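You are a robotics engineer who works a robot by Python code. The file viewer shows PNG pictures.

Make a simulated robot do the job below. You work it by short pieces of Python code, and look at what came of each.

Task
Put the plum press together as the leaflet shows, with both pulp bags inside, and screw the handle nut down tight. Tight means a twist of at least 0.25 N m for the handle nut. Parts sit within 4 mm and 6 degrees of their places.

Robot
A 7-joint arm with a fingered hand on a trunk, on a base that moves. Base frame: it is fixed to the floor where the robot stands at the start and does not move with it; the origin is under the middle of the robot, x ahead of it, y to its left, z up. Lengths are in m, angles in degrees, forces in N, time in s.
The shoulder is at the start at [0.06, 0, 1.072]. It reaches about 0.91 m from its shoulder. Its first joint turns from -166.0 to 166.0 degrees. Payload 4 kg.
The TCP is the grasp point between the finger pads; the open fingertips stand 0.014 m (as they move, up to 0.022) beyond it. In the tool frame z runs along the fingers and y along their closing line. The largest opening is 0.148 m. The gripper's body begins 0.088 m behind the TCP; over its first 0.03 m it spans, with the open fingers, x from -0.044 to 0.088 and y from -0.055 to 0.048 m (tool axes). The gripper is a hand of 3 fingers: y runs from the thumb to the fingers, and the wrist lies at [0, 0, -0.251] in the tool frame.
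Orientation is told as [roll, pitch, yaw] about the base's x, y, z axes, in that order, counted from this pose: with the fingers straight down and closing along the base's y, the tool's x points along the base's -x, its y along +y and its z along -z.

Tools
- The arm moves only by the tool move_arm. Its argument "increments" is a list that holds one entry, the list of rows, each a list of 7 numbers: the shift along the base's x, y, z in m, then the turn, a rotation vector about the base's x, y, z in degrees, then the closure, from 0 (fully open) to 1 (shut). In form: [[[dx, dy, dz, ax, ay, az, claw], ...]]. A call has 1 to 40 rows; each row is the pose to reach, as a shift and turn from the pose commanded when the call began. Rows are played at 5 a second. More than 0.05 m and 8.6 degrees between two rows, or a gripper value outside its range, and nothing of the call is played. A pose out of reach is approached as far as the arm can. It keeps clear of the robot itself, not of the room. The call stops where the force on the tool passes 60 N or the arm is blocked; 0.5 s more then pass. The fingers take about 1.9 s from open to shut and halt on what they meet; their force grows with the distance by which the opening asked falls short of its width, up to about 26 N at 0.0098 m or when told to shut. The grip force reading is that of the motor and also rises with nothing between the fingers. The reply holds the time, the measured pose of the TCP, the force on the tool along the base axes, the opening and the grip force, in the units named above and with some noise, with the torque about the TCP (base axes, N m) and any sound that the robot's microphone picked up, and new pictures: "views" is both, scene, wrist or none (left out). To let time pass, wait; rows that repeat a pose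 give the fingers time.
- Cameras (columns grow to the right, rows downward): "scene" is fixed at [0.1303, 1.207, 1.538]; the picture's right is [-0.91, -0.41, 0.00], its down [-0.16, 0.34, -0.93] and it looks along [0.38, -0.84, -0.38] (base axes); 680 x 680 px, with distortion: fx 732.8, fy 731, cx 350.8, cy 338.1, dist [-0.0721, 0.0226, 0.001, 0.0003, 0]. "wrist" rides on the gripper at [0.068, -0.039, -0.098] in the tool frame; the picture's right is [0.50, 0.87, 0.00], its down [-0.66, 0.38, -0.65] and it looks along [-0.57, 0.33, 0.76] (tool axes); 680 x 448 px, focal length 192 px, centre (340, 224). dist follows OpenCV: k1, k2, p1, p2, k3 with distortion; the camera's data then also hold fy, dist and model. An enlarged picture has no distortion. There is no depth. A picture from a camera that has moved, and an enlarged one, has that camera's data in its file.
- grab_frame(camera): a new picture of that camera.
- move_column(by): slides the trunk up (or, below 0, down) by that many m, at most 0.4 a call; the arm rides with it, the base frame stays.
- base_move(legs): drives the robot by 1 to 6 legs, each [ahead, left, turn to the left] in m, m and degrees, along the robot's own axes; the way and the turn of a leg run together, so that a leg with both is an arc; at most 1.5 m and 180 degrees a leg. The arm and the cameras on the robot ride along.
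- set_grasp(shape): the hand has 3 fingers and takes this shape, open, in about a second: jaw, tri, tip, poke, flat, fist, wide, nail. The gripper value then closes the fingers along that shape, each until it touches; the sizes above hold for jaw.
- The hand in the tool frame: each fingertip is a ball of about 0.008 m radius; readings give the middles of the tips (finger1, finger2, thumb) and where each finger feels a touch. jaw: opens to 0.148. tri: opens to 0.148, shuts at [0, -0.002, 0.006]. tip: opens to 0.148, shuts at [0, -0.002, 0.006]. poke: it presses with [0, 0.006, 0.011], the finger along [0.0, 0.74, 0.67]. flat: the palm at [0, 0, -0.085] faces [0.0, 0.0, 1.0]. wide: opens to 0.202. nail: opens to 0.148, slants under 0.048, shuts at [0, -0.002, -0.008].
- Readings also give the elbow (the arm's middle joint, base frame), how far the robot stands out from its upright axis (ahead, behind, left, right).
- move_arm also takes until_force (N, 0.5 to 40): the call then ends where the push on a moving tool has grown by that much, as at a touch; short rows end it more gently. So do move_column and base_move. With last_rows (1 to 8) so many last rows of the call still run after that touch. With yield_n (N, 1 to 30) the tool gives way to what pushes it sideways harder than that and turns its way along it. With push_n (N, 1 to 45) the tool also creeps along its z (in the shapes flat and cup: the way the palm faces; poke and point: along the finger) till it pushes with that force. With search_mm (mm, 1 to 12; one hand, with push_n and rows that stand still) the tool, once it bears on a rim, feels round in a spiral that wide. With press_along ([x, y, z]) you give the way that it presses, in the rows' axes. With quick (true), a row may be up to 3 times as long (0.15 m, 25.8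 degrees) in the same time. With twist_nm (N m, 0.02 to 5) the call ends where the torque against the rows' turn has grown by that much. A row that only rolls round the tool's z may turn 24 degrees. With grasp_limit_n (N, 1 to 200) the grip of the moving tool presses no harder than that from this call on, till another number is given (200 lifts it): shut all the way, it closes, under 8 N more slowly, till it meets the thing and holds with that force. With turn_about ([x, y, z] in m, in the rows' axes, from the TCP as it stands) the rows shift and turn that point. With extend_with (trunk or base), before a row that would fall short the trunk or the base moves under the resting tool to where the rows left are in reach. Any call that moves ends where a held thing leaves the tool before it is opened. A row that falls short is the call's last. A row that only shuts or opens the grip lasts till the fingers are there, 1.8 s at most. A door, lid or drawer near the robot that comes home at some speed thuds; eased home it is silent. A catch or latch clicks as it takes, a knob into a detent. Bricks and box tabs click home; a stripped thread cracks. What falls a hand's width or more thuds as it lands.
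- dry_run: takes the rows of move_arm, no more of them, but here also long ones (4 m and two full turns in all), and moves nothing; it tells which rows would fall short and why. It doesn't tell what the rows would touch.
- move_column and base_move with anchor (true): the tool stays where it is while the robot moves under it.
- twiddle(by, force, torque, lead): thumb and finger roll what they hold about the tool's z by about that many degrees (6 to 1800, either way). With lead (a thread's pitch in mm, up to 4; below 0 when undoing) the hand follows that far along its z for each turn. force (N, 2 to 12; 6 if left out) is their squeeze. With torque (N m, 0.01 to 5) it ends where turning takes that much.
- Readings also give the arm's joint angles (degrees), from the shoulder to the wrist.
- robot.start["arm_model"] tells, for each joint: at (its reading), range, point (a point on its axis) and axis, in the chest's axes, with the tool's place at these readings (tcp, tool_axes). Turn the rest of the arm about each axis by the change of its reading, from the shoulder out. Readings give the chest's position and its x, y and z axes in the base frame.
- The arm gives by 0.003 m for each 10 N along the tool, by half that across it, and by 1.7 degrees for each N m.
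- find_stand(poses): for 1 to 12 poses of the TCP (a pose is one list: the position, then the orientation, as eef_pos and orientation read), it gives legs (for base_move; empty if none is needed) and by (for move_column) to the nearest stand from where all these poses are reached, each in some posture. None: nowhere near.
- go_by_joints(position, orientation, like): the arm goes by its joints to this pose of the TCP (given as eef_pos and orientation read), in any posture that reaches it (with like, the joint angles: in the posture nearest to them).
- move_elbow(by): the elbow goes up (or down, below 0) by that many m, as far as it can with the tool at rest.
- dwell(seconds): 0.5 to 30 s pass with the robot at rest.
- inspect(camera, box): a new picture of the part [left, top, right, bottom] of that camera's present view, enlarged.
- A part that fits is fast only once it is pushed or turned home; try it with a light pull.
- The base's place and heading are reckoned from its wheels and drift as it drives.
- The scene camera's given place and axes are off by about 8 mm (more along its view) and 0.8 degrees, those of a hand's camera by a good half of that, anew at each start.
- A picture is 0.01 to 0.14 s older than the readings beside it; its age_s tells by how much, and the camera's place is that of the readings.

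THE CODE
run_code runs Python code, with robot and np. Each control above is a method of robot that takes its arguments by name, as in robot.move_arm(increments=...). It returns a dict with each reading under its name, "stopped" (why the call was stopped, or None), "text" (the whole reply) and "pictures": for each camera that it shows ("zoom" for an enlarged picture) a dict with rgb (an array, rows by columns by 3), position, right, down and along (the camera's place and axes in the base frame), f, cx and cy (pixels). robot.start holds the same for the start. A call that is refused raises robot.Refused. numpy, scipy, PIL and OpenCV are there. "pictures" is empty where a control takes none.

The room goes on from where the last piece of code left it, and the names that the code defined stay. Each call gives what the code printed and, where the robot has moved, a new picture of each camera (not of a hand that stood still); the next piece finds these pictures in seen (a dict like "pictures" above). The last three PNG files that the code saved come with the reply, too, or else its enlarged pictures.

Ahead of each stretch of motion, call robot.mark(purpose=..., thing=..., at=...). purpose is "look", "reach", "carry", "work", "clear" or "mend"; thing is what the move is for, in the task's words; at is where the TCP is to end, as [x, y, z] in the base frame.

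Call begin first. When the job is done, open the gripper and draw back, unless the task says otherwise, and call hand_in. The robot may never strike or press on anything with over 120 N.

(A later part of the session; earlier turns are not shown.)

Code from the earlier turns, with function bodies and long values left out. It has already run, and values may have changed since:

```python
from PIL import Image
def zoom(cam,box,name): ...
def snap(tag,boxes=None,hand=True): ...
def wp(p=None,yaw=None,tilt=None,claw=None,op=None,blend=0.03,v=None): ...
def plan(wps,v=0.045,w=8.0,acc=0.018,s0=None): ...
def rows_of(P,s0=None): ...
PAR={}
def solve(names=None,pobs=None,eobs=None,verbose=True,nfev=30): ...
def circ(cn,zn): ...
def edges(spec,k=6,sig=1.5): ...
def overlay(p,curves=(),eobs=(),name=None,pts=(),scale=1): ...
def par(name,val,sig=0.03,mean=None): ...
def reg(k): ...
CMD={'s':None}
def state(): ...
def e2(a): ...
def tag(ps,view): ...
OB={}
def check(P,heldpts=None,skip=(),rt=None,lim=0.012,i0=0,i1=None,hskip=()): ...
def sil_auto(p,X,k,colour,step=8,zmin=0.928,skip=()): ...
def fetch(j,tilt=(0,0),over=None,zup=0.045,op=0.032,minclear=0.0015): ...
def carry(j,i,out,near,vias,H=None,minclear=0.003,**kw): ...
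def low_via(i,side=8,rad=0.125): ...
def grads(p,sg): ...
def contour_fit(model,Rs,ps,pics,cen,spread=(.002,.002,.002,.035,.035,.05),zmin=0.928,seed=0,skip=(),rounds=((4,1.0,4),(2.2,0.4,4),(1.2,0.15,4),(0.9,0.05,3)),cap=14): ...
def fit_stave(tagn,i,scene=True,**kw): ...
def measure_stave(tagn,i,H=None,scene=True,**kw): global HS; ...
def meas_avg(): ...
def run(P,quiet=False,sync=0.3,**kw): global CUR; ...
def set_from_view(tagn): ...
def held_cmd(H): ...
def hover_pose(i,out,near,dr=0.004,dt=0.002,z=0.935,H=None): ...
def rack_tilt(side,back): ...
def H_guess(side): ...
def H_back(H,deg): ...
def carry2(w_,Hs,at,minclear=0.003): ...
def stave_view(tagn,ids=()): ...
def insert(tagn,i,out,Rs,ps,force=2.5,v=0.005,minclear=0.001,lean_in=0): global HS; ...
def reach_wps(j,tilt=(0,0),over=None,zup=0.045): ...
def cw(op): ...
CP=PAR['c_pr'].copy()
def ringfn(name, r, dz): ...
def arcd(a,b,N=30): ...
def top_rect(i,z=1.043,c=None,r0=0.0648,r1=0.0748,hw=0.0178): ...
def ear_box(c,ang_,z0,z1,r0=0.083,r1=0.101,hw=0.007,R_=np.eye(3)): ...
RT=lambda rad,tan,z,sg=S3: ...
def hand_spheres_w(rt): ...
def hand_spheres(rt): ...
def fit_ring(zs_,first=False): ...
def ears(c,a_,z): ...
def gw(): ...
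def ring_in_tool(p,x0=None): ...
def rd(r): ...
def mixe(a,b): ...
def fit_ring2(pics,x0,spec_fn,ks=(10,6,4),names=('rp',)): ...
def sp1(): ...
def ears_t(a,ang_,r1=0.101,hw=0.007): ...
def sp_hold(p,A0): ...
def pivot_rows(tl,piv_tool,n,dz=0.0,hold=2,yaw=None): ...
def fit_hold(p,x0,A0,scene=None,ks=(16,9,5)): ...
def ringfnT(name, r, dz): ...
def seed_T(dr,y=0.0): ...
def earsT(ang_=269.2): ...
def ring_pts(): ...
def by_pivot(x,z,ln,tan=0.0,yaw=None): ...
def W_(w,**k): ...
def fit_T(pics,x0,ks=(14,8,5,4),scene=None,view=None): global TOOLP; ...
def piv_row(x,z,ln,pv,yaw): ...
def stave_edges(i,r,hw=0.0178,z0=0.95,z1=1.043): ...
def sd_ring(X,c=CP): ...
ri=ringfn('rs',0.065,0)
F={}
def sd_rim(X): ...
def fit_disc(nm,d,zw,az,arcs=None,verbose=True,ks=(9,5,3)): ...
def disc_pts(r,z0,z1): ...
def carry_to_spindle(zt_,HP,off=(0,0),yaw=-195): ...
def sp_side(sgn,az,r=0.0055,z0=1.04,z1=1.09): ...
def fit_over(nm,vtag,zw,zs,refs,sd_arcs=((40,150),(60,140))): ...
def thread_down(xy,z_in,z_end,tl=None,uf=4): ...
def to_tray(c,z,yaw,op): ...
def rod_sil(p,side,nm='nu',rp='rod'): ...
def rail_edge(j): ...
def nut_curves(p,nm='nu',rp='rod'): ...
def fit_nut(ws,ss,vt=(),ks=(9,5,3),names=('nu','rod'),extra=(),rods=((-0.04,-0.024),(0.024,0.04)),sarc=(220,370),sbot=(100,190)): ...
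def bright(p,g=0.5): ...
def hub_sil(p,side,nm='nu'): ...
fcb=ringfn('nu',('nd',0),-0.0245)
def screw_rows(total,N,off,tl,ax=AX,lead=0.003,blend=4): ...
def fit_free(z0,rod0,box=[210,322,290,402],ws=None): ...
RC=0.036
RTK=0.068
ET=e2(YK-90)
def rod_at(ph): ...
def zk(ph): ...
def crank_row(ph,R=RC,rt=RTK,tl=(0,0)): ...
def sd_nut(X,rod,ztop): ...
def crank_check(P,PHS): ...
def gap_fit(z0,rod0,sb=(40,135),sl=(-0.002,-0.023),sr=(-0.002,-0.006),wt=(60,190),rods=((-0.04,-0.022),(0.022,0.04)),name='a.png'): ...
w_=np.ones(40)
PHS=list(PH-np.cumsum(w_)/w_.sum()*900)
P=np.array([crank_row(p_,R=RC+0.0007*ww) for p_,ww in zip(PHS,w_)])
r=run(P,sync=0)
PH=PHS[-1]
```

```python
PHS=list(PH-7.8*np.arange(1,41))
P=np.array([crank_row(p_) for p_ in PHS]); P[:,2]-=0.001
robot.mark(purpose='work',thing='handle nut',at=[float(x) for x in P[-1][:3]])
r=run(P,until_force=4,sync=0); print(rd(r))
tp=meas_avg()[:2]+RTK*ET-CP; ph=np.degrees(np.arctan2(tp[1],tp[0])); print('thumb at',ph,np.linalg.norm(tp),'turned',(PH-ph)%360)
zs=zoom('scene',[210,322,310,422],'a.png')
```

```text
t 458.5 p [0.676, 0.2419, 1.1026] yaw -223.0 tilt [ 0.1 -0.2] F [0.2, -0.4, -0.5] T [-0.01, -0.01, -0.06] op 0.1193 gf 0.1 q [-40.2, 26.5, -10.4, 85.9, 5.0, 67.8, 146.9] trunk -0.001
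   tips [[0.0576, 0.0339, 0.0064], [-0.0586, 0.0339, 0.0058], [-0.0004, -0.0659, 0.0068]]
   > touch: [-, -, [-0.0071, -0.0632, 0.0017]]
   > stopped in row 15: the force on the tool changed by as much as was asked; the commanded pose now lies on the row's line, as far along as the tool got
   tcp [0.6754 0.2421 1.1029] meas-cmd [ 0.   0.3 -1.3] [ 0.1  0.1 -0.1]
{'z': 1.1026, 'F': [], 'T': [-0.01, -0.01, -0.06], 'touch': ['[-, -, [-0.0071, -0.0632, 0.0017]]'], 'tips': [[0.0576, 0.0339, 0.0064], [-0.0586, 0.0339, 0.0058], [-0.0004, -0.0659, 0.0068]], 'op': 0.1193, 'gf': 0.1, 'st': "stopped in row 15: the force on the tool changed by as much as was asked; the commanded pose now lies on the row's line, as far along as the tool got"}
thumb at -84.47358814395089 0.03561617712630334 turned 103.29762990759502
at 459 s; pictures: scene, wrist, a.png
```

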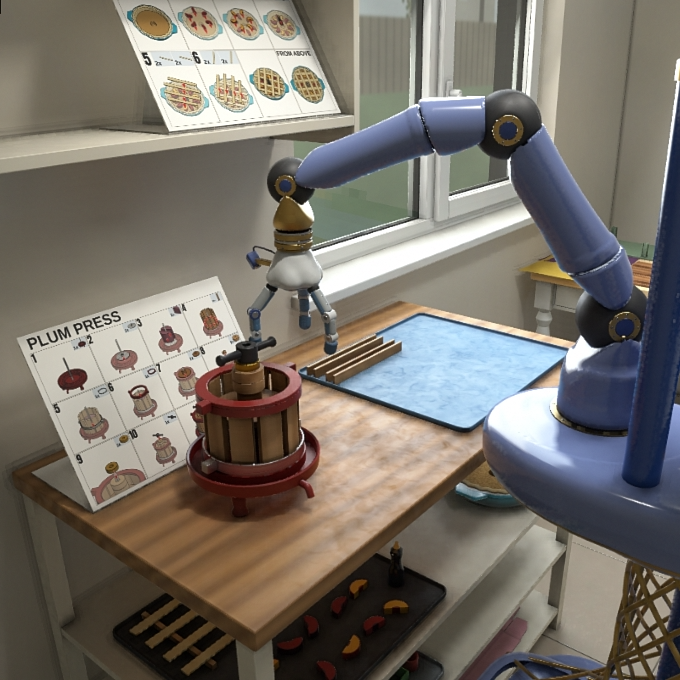

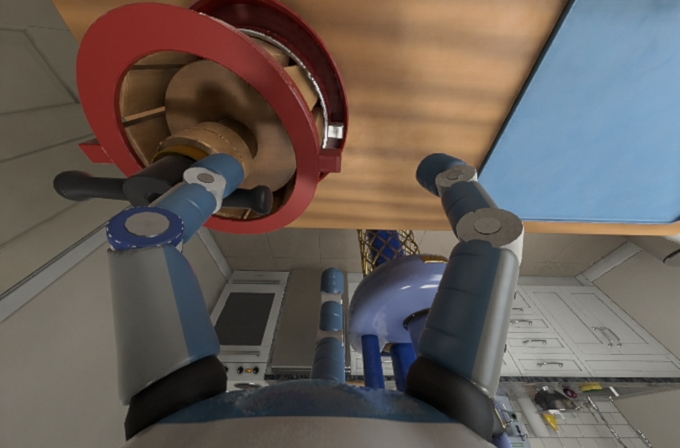

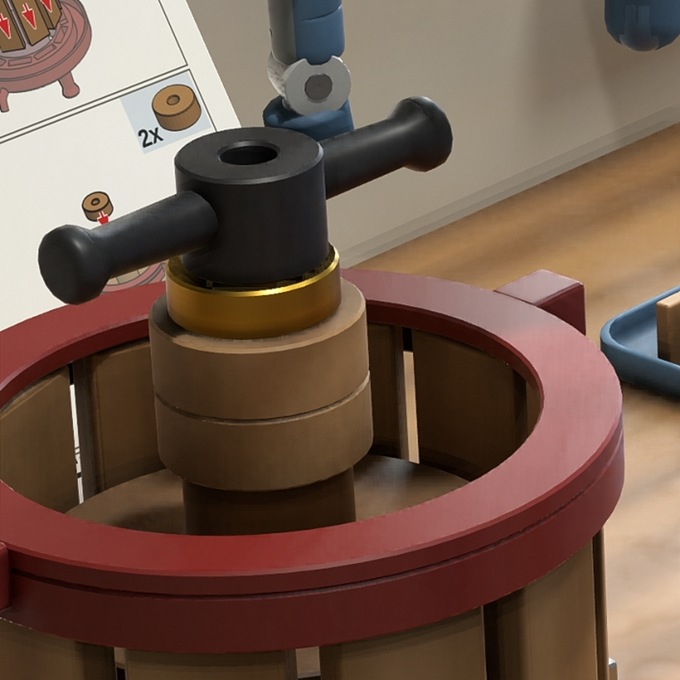

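```python
zb=gap_fit(1.113,-106,sl=(-0.002,-0.009),sr=(-0.014,-0.023),sb=(100,195),rods=((0.024,0.04),(-0.04,-0.024)))
zz=zoom('scene',[230,340,270,380],'b.png'); Image.fromarray(bright(zz,0.55)['rgb']).save('b.png')
```

```text
cost 56.8 n 104
  nu [ 0.7184  0.3272  1.1129 -0.0118 -0.0097] +- [0.0001 0.0002 0.0001 0.0048 0.0048]
  rod [-1.8993 -0.0107  0.0063] +- [0.0096 0.0001 0.    ]
  wa [ 0.719   0.3275  1.0861  0.     -0.0001] +- [0.0002 0.0002 0.0001 0.001  0.001 ]
tilt [-0.6743 -0.5565] rod -108.82067807718356 gap mm 1.6028990022840528
at 459 s; pictures: a.png, b.png
```

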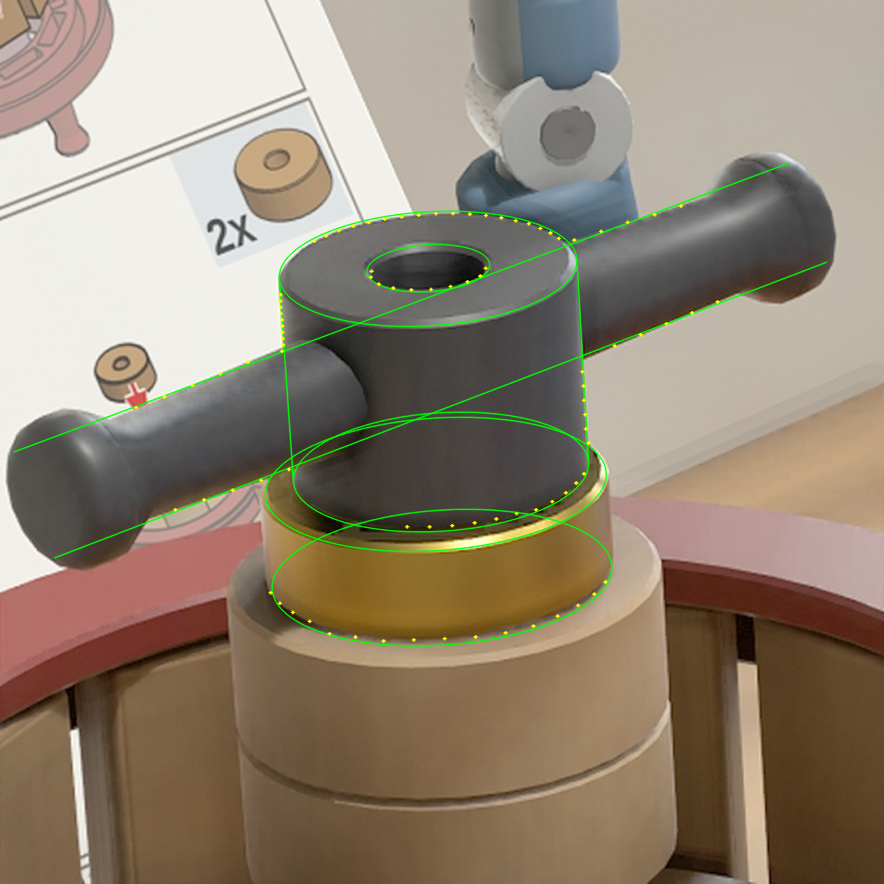

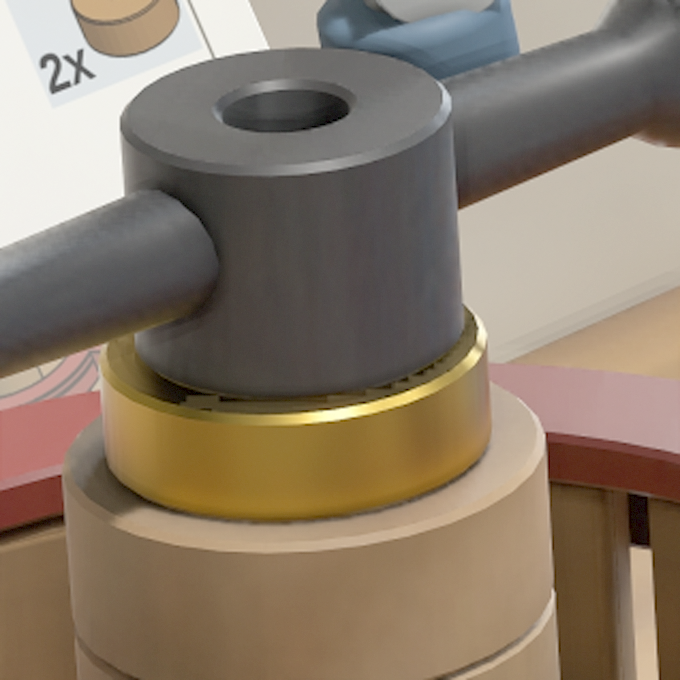

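```python
ROD=np.degrees(PAR['rod'][0]); ZT=PAR['nu'][2]
OB['nut']=lambda X:np.min(sd_nut(X,ROD,ZT),0)
RT2=0.037; CL2=(0.082-RT2)/0.074
def couple_row(chi,z): return np.r_[CP+RT2/2*e2(chi-90),z,chi,0,0,CL2]
CH0=ROD+40; qs=couple_row(CH0,ZT-0.0107+0.004); s=state(); print(s,qs)
back=np.r_[e2(ROD+90)*0.004,0]
P=plan([wp(s[:3]+back+[0,0,0.012],blend=0.005,v=0.012),wp(s[:3]+back+[0,0,0.034],blend=0.008,v=0.015),wp(np.r_[qs[:2],1.139],yaw=CH0,claw=CL2,blend=0.004,v=0.04),wp(qs[:3],v=0.008)],v=0.04,w=8.3,acc=0.012)
check(P,lim=0.03,skip=('spindle',)); check(P,lim=0.03,skip=('spindle',),i0=2); check(P,lim=0.03,skip=('spindle',),i0=5,i1=-4)
print(robot.dry_run(increments=[rows_of(P)])['text']); print(np.round(P[:,[2,3,6]],3).T)
```

```text
[   0.6754    0.2418    1.1042 -223.176     0.        0.        0.1892] [  0.7013   0.3205   1.1062 -68.8207   0.       0.       0.6081]
27 rows; reach 0.5970 at 23.0; near: {'stack': (np.float64(17.3), 0.0, 'h16'), 'washer': (np.float64(10.3), 0.0, 'h16'), 'nut': (np.float64(0.4), 0.0, 'h16')}
27 rows; reach 0.5970 at 23.0; near: {'stack': (np.float64(19.4), 27.0, 'h8'), 'washer': (np.float64(12.2), 27.0, 'h8'), 'nut': (np.float64(5.4), 27.0, 'h0')}
27 rows; reach 0.5970 at 23.0; near: {'nut': (np.float64(11.9), 5.25, 'h16')}
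every row is in reach
fingertips at the last pose, as now bent (base frame): [[0.713, 0.386, 1.1], [0.755, 0.278, 1.099], [0.641, 0.296, 1.1]]
[[   1.113    1.128    1.136    1.138    1.138    1.138    1.138    1.138    1.138    1.139    1.139    1.139    1.139    1.139    1.139    1.139
     1.139    1.139    1.139    1.139    1.139    1.139    1.136    1.129    1.121    1.113    1.106]
 [-223.176 -223.176 -220.072 -213.982 -206.093 -198.07  -190.047 -182.024 -174.001 -165.978 -157.955 -149.932 -141.909 -133.886 -125.863 -117.84
  -109.817 -101.794  -93.77   -85.747  -78.08   -72.412  -69.088  -68.821  -68.821  -68.821  -68.821]
 [   0.189    0.189    0.198    0.214    0.236    0.257    0.279    0.301    0.323    0.344    0.366    0.388    0.41     0.432    0.453    0.475
     0.497    0.519    0.54     0.562    0.583    0.598    0.607    0.608    0.608    0.608    0.608]]
at 459 s; pictures: scene, wrist
```

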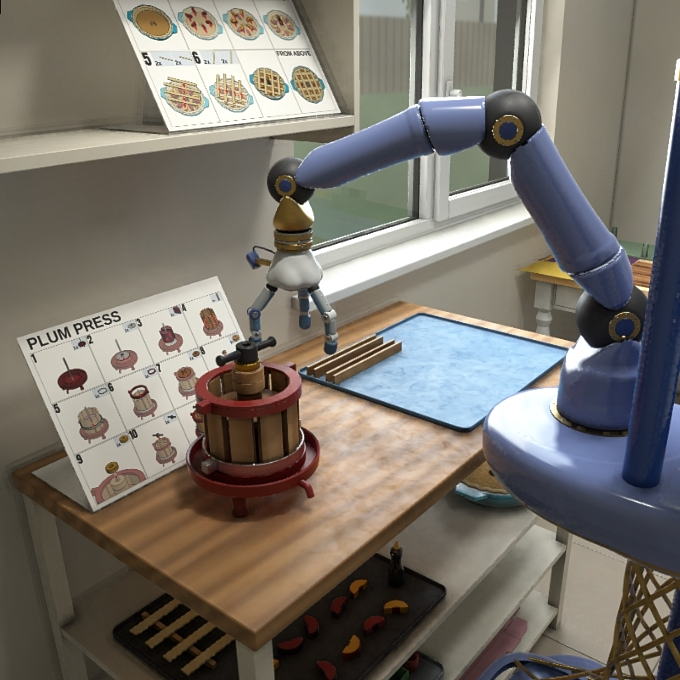

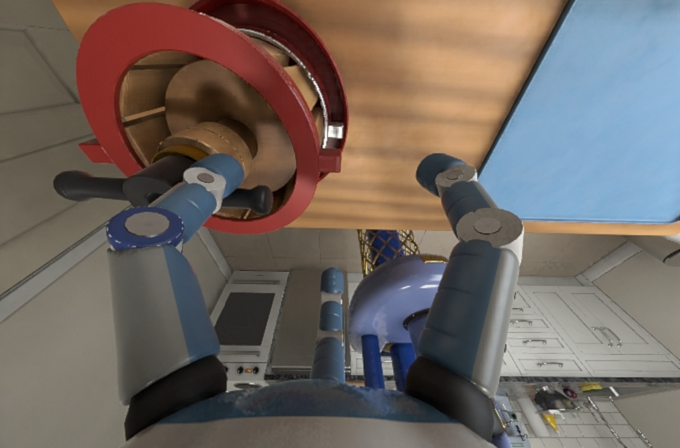

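```python
robot.mark(purpose='reach',thing='handle nut',at=[float(x) for x in qs[:3]])
P1=P[:23].copy(); P1[-1,3]=CH0
r=run(P1)
r=run(plan([wp(qs[:3],claw=CL2)],v=0.005,w=1,acc=0.005),until_force=3); print(rd(r))
V=snap('r0',[[230,110,450,310]]); reg('r0'); zw=V['z'][0]
overlay(bright(zw,0.7),nut_curves(zw)+[ri],name='b.png',scale=1.3)
zs=zoom('scene',[200,322,300,422],'a.png'); ZB4=zoom('scene',[180,380,330,530],'c.png')
```

```text
t 463.5 p [0.7017, 0.3196, 1.1361] yaw -68.7 tilt [-0.1  0.4] F [-0.7, 0.0, 0.3] T [0.01, -0.04, 0.02] op 0.0597 gf 0.2 q [-29.0, 36.5, 19.0, 64.9, -11.2, 80.7, 9.9] trunk -0.001
   tips [[0.0329, 0.0179, 0.0056], [-0.0324, 0.0181, 0.0065], [0.0005, -0.0374, 0.0057]]
   tcp [0.7013 0.319  1.1363] meas-cmd [ 0.  -1.4 -0.1] [ 0.1 -0.1  0.4]
t 465.3 p [0.7012, 0.3193, 1.1052] yaw -69.0 tilt [-0.1  0.6] F [-0.1, -0.1, -0.3] T [0.0, 0.02, 0.02] op 0.0599 gf 0.0 q [-28.8, 37.1, 18.7, 69.3, -11.4, 75.8, 10.5] trunk -0.001
   tips [[0.0329, 0.0179, 0.0056], [-0.0324, 0.0181, 0.0065], [-0.0004, -0.0386, 0.0061]]
   tcp [0.7011 0.3194 1.1055] meas-cmd [-0.2 -1.1 -0.7] [-0.2 -0.2  0.3]
{'z': 1.1052, 'F': [], 'T': [0.0, 0.02, 0.02], 'touch': [], 'tips': [[0.0329, 0.0179, 0.0056], [-0.0324, 0.0181, 0.0065], [-0.0004, -0.0386, 0.0061]], 'op': 0.0599, 'gf': 0.0, 'st': None}
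at 465 s; pictures: scene, wrist, b.png, a.png, c.png
```

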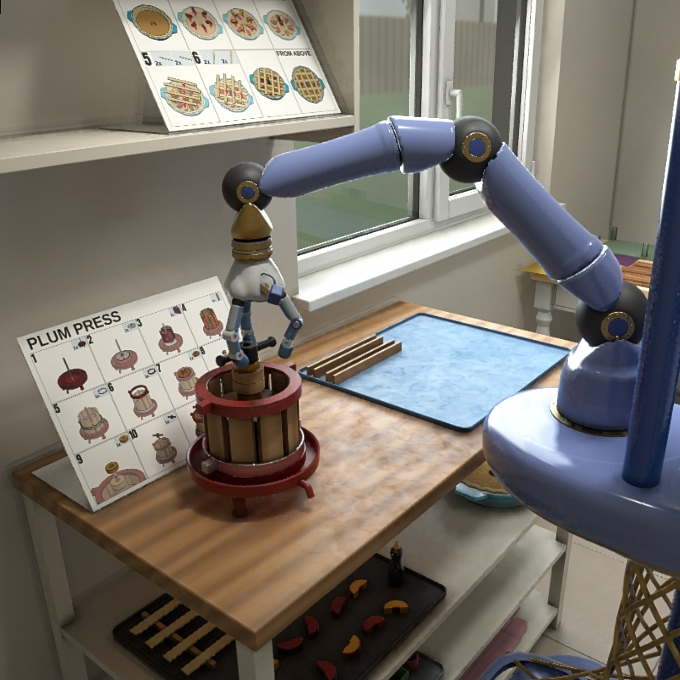

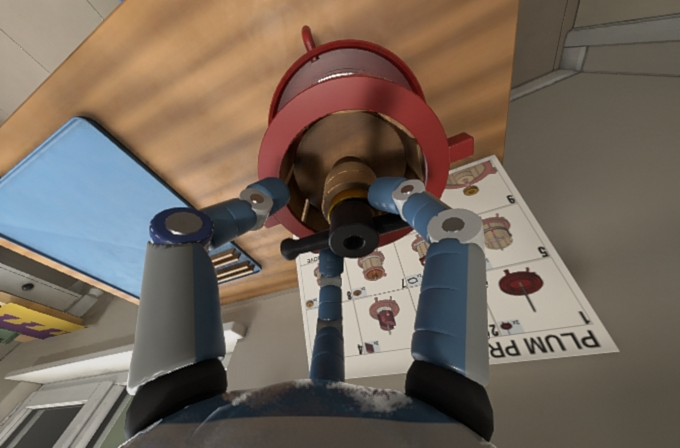

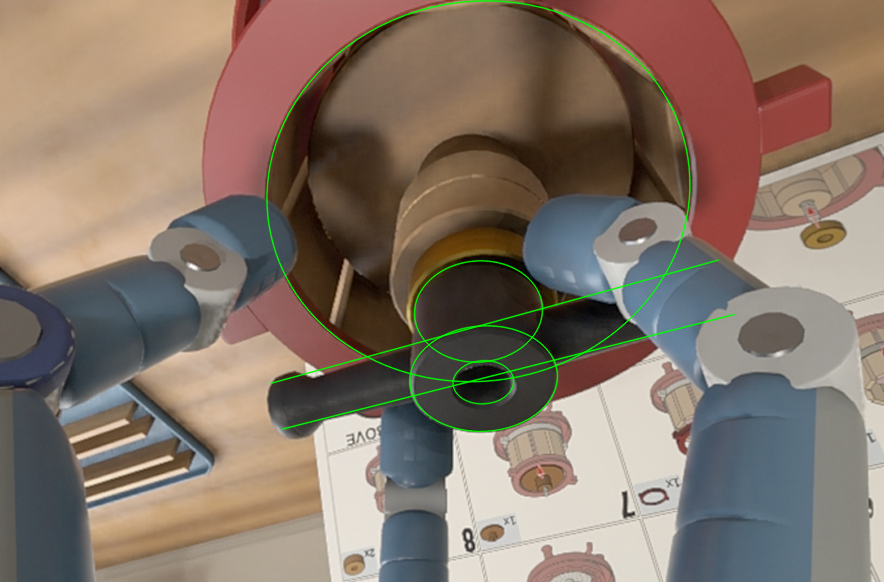

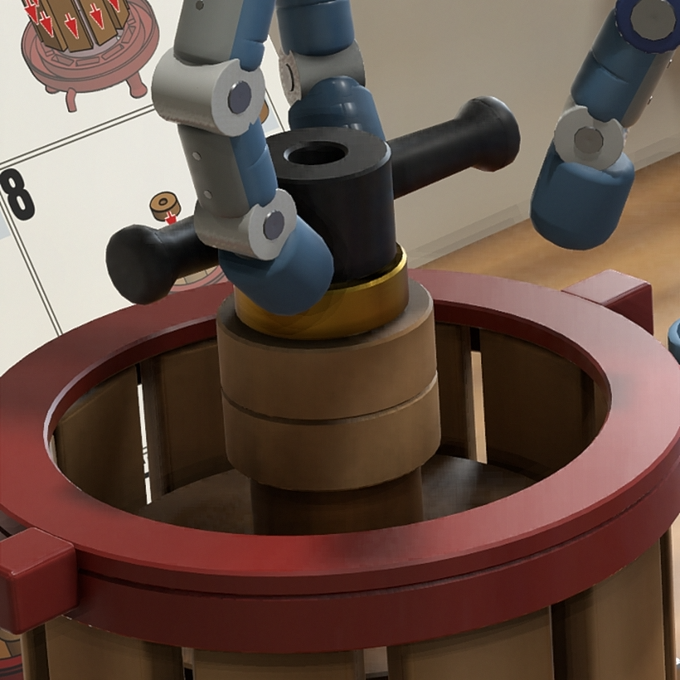

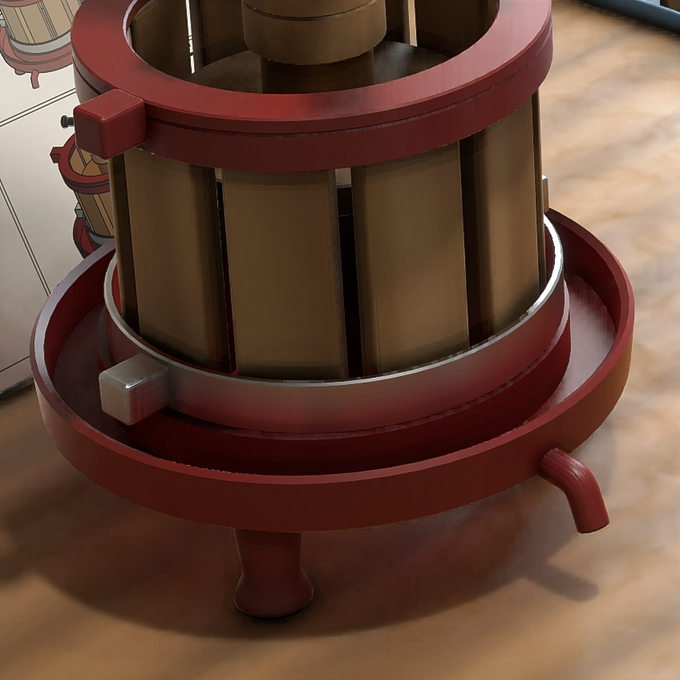

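```python
m=meas_avg(); CMD['s'][:2]=0.3*CMD['s'][:2]+0.7*m[:2]; s=state()
chis=CH0-np.cumsum(np.r_[2,np.full(39,3.6)])
P=np.array([couple_row(c,1.1060+0.003*min(0,c-CH0+11)/360) for c in chis])
robot.mark(purpose='work',thing='handle nut',at=[float(x) for x in P[15][:3]])
r=run(P,twist_nm=0.45,sync=0); print(r['text'])
zs=zoom('scene',[200,322,300,422],'a.png'); ZB5=zoom('scene',[180,380,330,530],'c.png')
```

```text
t 469.0 p [0.701, 0.3329, 1.1053] yaw -104.8 tilt [ 0.1 -0.2] F [-1.1, 0.3, 0.6] T [0.04, -0.06, 0.49] op 0.0597 gf 0.0 q [-34.5, 37.0, 11.2, 68.4, -6.9, 75.0, 44.8] trunk -0.001
   tips [[0.032, 0.0175, 0.0055], [-0.0338, 0.0201, 0.0062], [-0.0004, -0.0386, 0.0061]]
   > touch: [[0.0316, 0.0254, 0.004], [-0.0307, 0.0146, 0.0039], -]
   > stopped in row 12: the torque grew by the amount asked; the commanded pose is now the measured one
   tcp [0.7011 0.3331 1.1063] meas-cmd [0. 0. 0.] [0. 0. 0.]
clock: 469.0
eef_pos: [0.701, 0.3329, 1.1053]
orientation: [0.2, 0.2, -104.8]
wrist_force: [-1.1, 0.3, 0.6]
torque: [0.04, -0.06, 0.49]
opening: 0.0597
grip_force: 0.0
shape: jaw
fingertips: [[0.032, 0.0175, 0.0055], [-0.0338, 0.0201, 0.0062], [-0.0004, -0.0386, 0.0061]]
touch: [[0.0316, 0.0254, 0.004], [-0.0307, 0.0146, 0.0039], -]
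joint angles: [-34.5, 37.0, 11.2, 68.4, -6.9, 75.0, 44.8]
elbow: [0.4185, 0.1734, 1.4003]
joints allow a turn about the tool's z of: [140.0, -240.0]
trunk travel left (down, up): [-0.591, -0.001]
robot x, y, heading: [0.1443, 0.1076, -15.2]
stands out: [0.53, 0.34, 0.457, 0.311]
chest position: [0.146, 0.1069, 1.1562]
chest axes: [[0.9651, -0.2619, 0.0001], [0.2619, 0.9651, -0.0002], [0.0, 0.0002, 1.0]]
stopped in row 12: the torque grew by the amount asked; the commanded pose is now the measured one
at 469 s; pictures: scene, wrist, a.png, c.png
```

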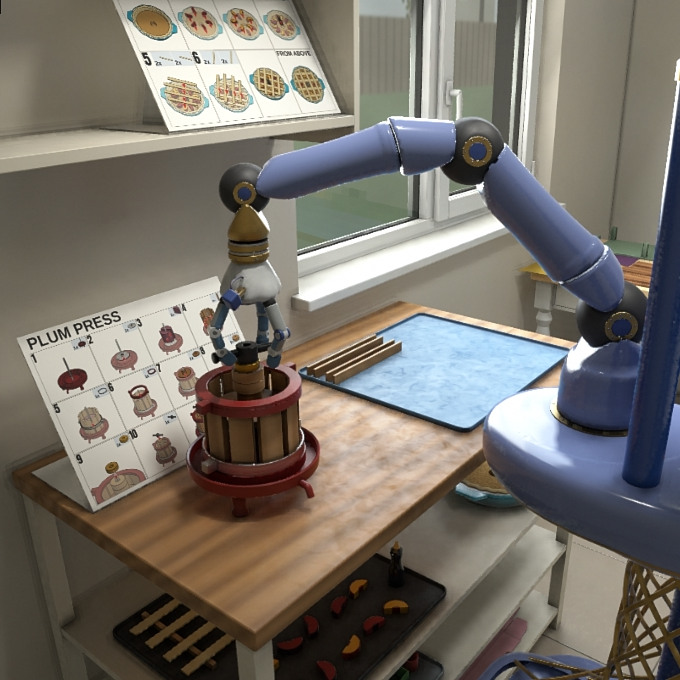

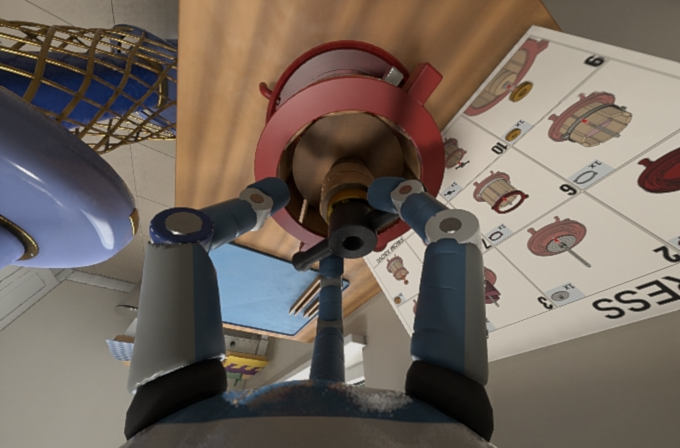

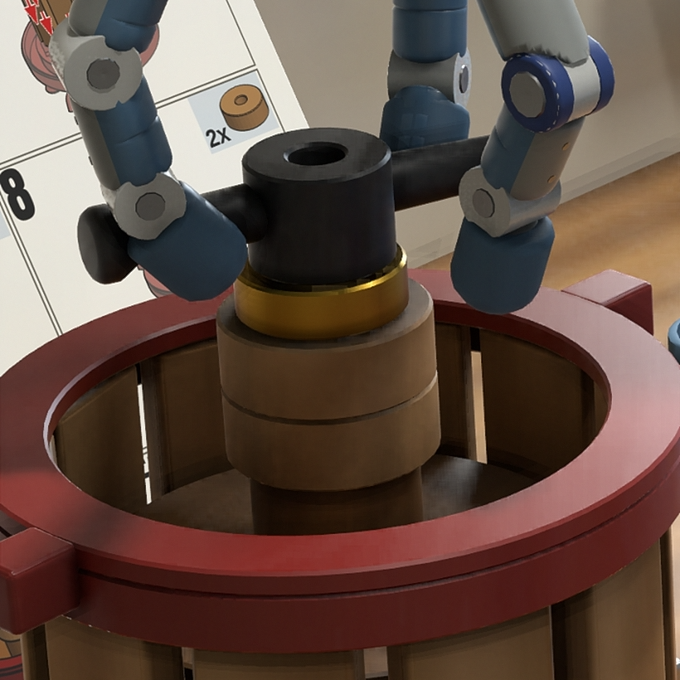

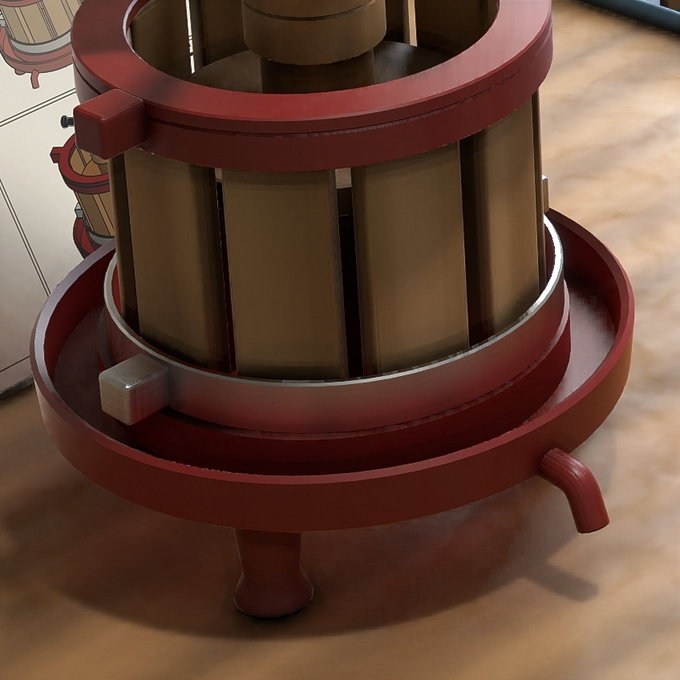

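```python
s=state(); ROD=-129.0; OB['nut']=lambda X:np.min(sd_nut(X,ROD,ZT),0)
q1=couple_row(s[3]+8,s[2]); q2=couple_row(s[3]+14,s[2]+0.002)
end=np.r_[0.56,0.17,1.19]
robot.mark(purpose='clear',thing='handle nut',at=[float(x) for x in end])
Pa=np.array([q1,q2])
Pb=plan([wp(np.r_[q2[:2],1.16],blend=0.02,v=0.025),wp(end,claw=0.0,yaw=-110)],v=0.04,acc=0.012,s0=q2)
P=np.vstack([Pa,Pb]); check(P,lim=0.03,skip=('spindle',),i0=2)
r=run(P); print(r['text'])
zs=zoom('scene',[175,325,335,535],'a.png')
zl=zoom('scene',[10,270,260,520],'b.png')
```

```text
12 rows; reach 0.6000 at 4.0; near: {'stack': (np.float64(21.3), 2.0, 'h0'), 'washer': (np.float64(13.8), 2.0, 'h0'), 'nut': (np.float64(4.6), 2.0, 'h0')}
t 471.9 p [0.5611, 0.1708, 1.1906] yaw -110.4 tilt [0.2 0.2] F [1.0, -0.5, 0.4] T [-0.01, 0.01, 0.05] op 0.1245 gf 0.1 q [-19.5, 1.4, 8.1, 103.9, 0.0, 74.9, 32.7] trunk -0.001
   tips [[0.0636, 0.0367, 0.0055], [-0.0639, 0.0368, 0.0062], [-0.001, -0.0749, 0.006]]
   tcp [0.5603 0.1705 1.1906] meas-cmd [0.3 0.5 0.6] [-0.3  0.2  0.2]
clock: 471.9
eef_pos: [0.5611, 0.1708, 1.1906]
orientation: [-0.3, 0.1, -110.4]
wrist_force: [1.0, -0.5, 0.4]
torque: [-0.01, 0.01, 0.05]
opening: 0.1245
grip_force: 0.1
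shape: jaw
fingertips: [[0.0636, 0.0367, 0.0055], [-0.0639, 0.0368, 0.0062], [-0.001, -0.0749, 0.006]]
joint angles: [-19.5, 1.4, 8.1, 103.9, 0.0, 74.9, 32.7]
elbow: [0.2477, 0.1008, 1.4934]
joints allow a turn about the tool's z of: [140.0, -200.0]
trunk travel left (down, up): [-0.591, -0.001]
robot x, y, heading: [0.1443, 0.1076, -15.2]
stands out: [0.441, 0.34, 0.328, 0.311]
chest position: [0.1462, 0.1069, 1.1562]
chest axes: [[0.9651, -0.2619, -0.0001], [0.2619, 0.9651, -0.0002], [0.0002, 0.0002, 1.0]]
at 472 s; pictures: scene, wrist, a.png, b.png
```

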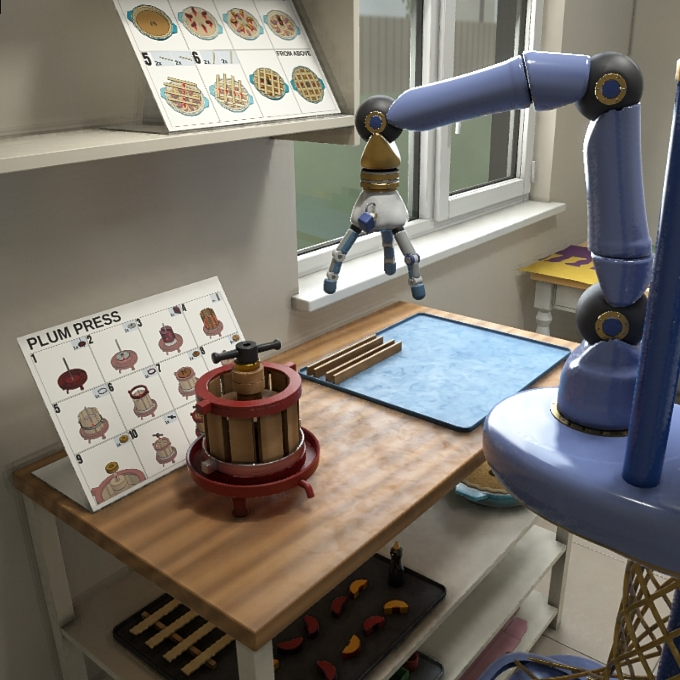

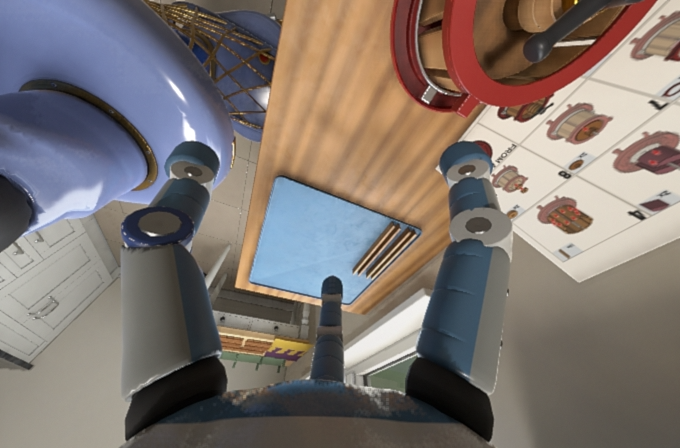

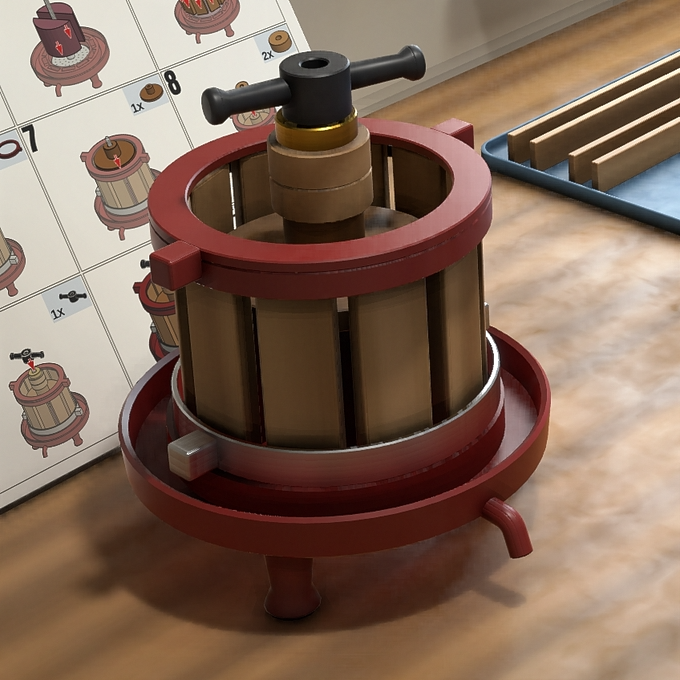

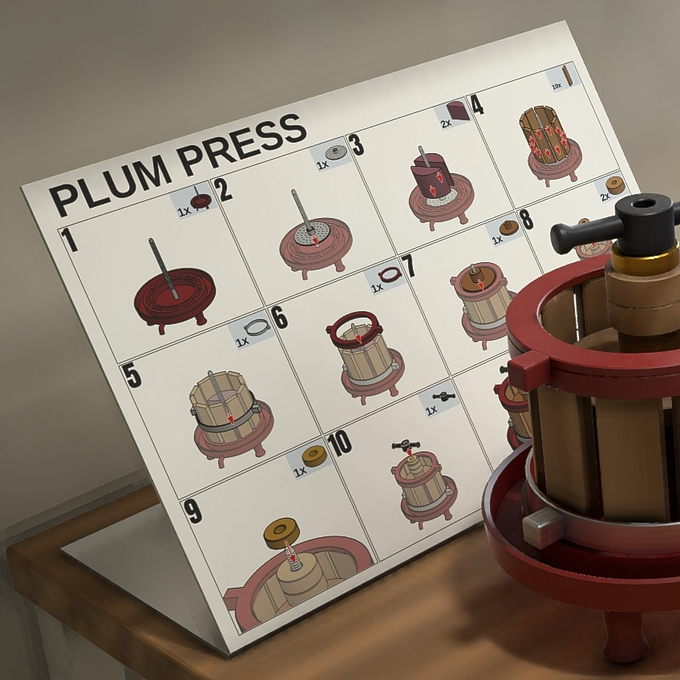

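```python
zb=gap_fit(1.1128,-126,sl=(-0.002,-0.005),sr=(-0.017,-0.023),sb=(100,195),rods=((0.024,0.04),(-0.04,-0.024)),name='a.png')
zs=zoom('scene',[180,340,330,490],'c.png'); tag([zs],'scene')
par('rs',np.r_[CP,1.0484,0,0],[0.01,0.01,0.0003,0.1,0.1])
E=edges([(zs,ringfn('rs',0.065,0),arcd(20,200,40),'i'),(zs,ringfn('rs',0.0828,0),arcd(325,375,14),'o'),(zs,ringfn('rs',0.0828,0),arcd(225,270,10),'o'),(zs,ringfn('rs',0.0828,-0.019),arcd(95,200,24),'b')],k=4)
solve(['rs'],[],E); print('ring off mm',(PAR['rs'][:2]-CP)*1000,'tilt',np.degrees(PAR['rs'][3:]))
cs=[ringfn('rs',0.0828,0),circ('c_pr','pr_rim'),circ('c_pr','pr_ro')]
for i in (7,8,9,0): cs+=stave_edges(i,0.0755,z1=1.029)
overlay(zs,cs,name='c.png',scale=1.2)
now=robot.grab_frame(camera='scene')['pictures']['scene']['rgb']; st=robot.start['pictures']['scene']['rgb']
Image.fromarray(np.hstack([st,now])).save('b.png')
```

```text
cost 51.0 n 103
  nu [ 0.7184  0.3272  1.1129 -0.0104 -0.0086] +- [0.0001 0.0002 0.0001 0.0047 0.0046]
  rod [-2.1945 -0.0108  0.0063] +- [0.0108 0.0001 0.    ]
  wa [ 0.7191  0.3275  1.0862  0.0001 -0.    ] +- [0.0002 0.0002 0.0001 0.001  0.001 ]
tilt [-0.5952 -0.4899] rod -125.7364999005517 gap mm 1.5555384883403356
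cost 38.6 n 92
  rs [ 0.7188  0.3275  1.0486 -0.0056 -0.0041] +- [0.0004 0.0005 0.0003 0.0018 0.0016]
ring off mm [0.2474 0.3645] tilt [-0.318  -0.2331]
at 472 s; pictures: a.png, c.png, b.png
```

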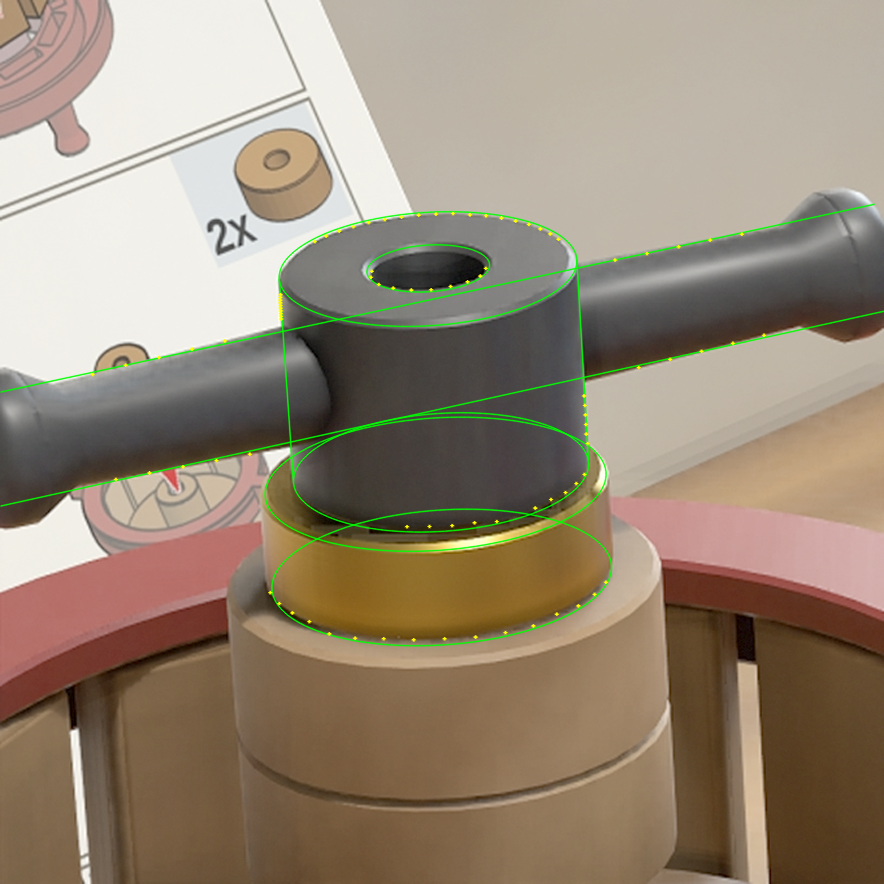

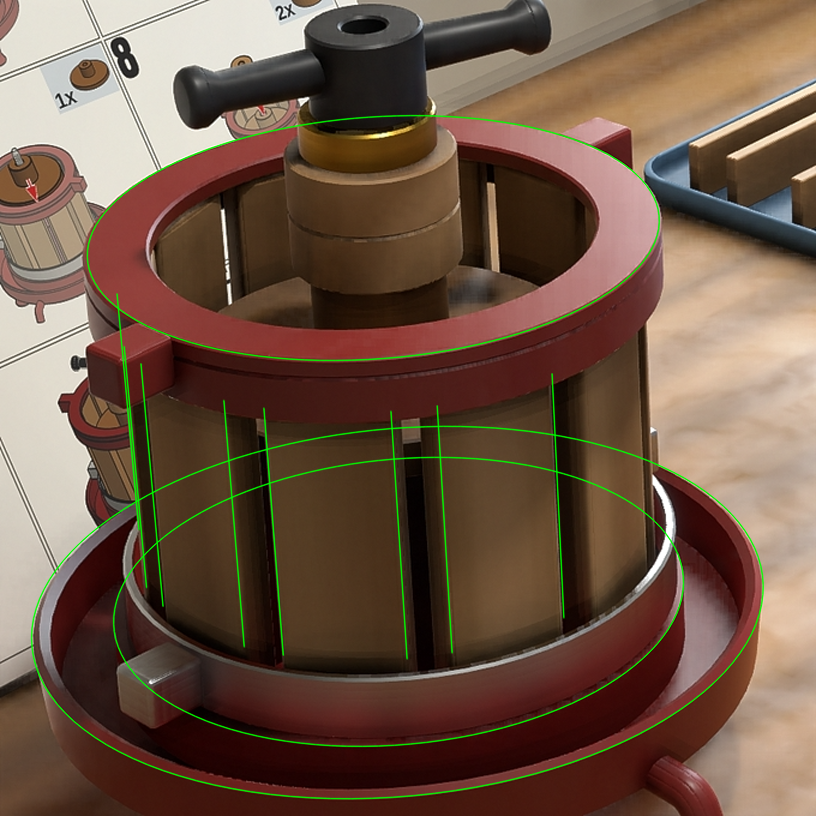

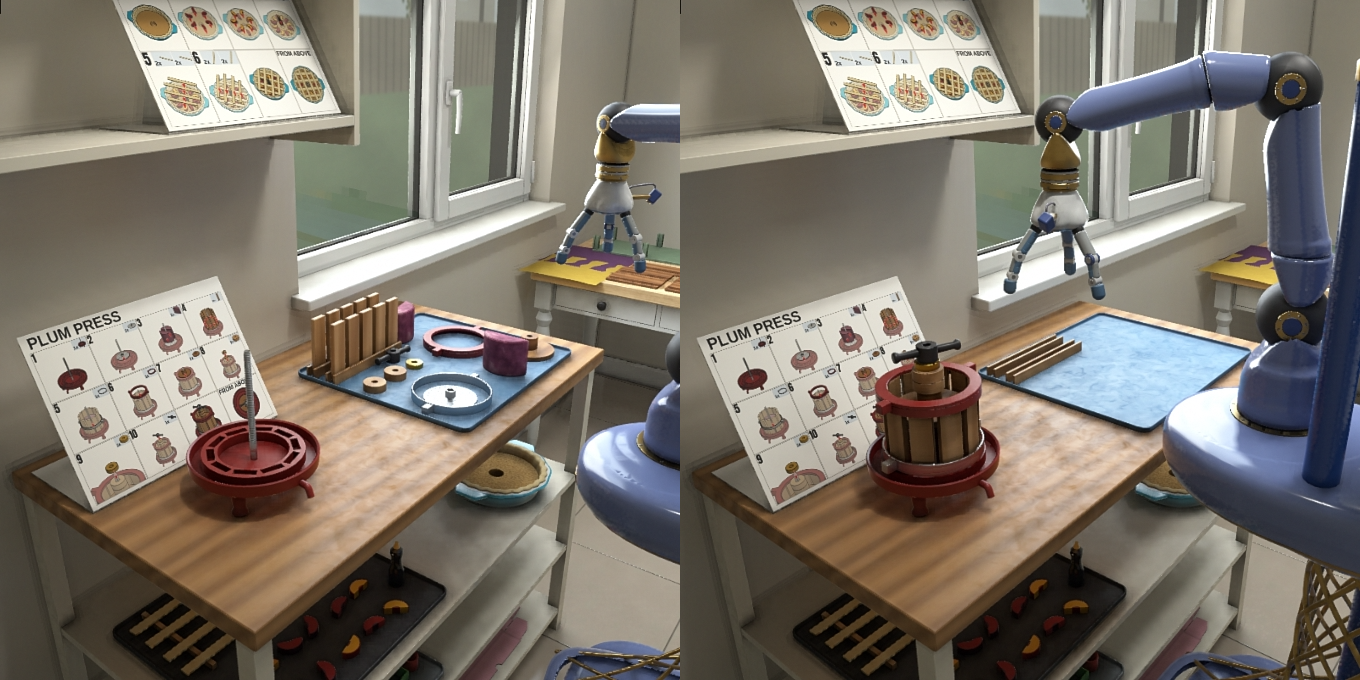

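Request:
hand_in()

```text
Handed in.
```

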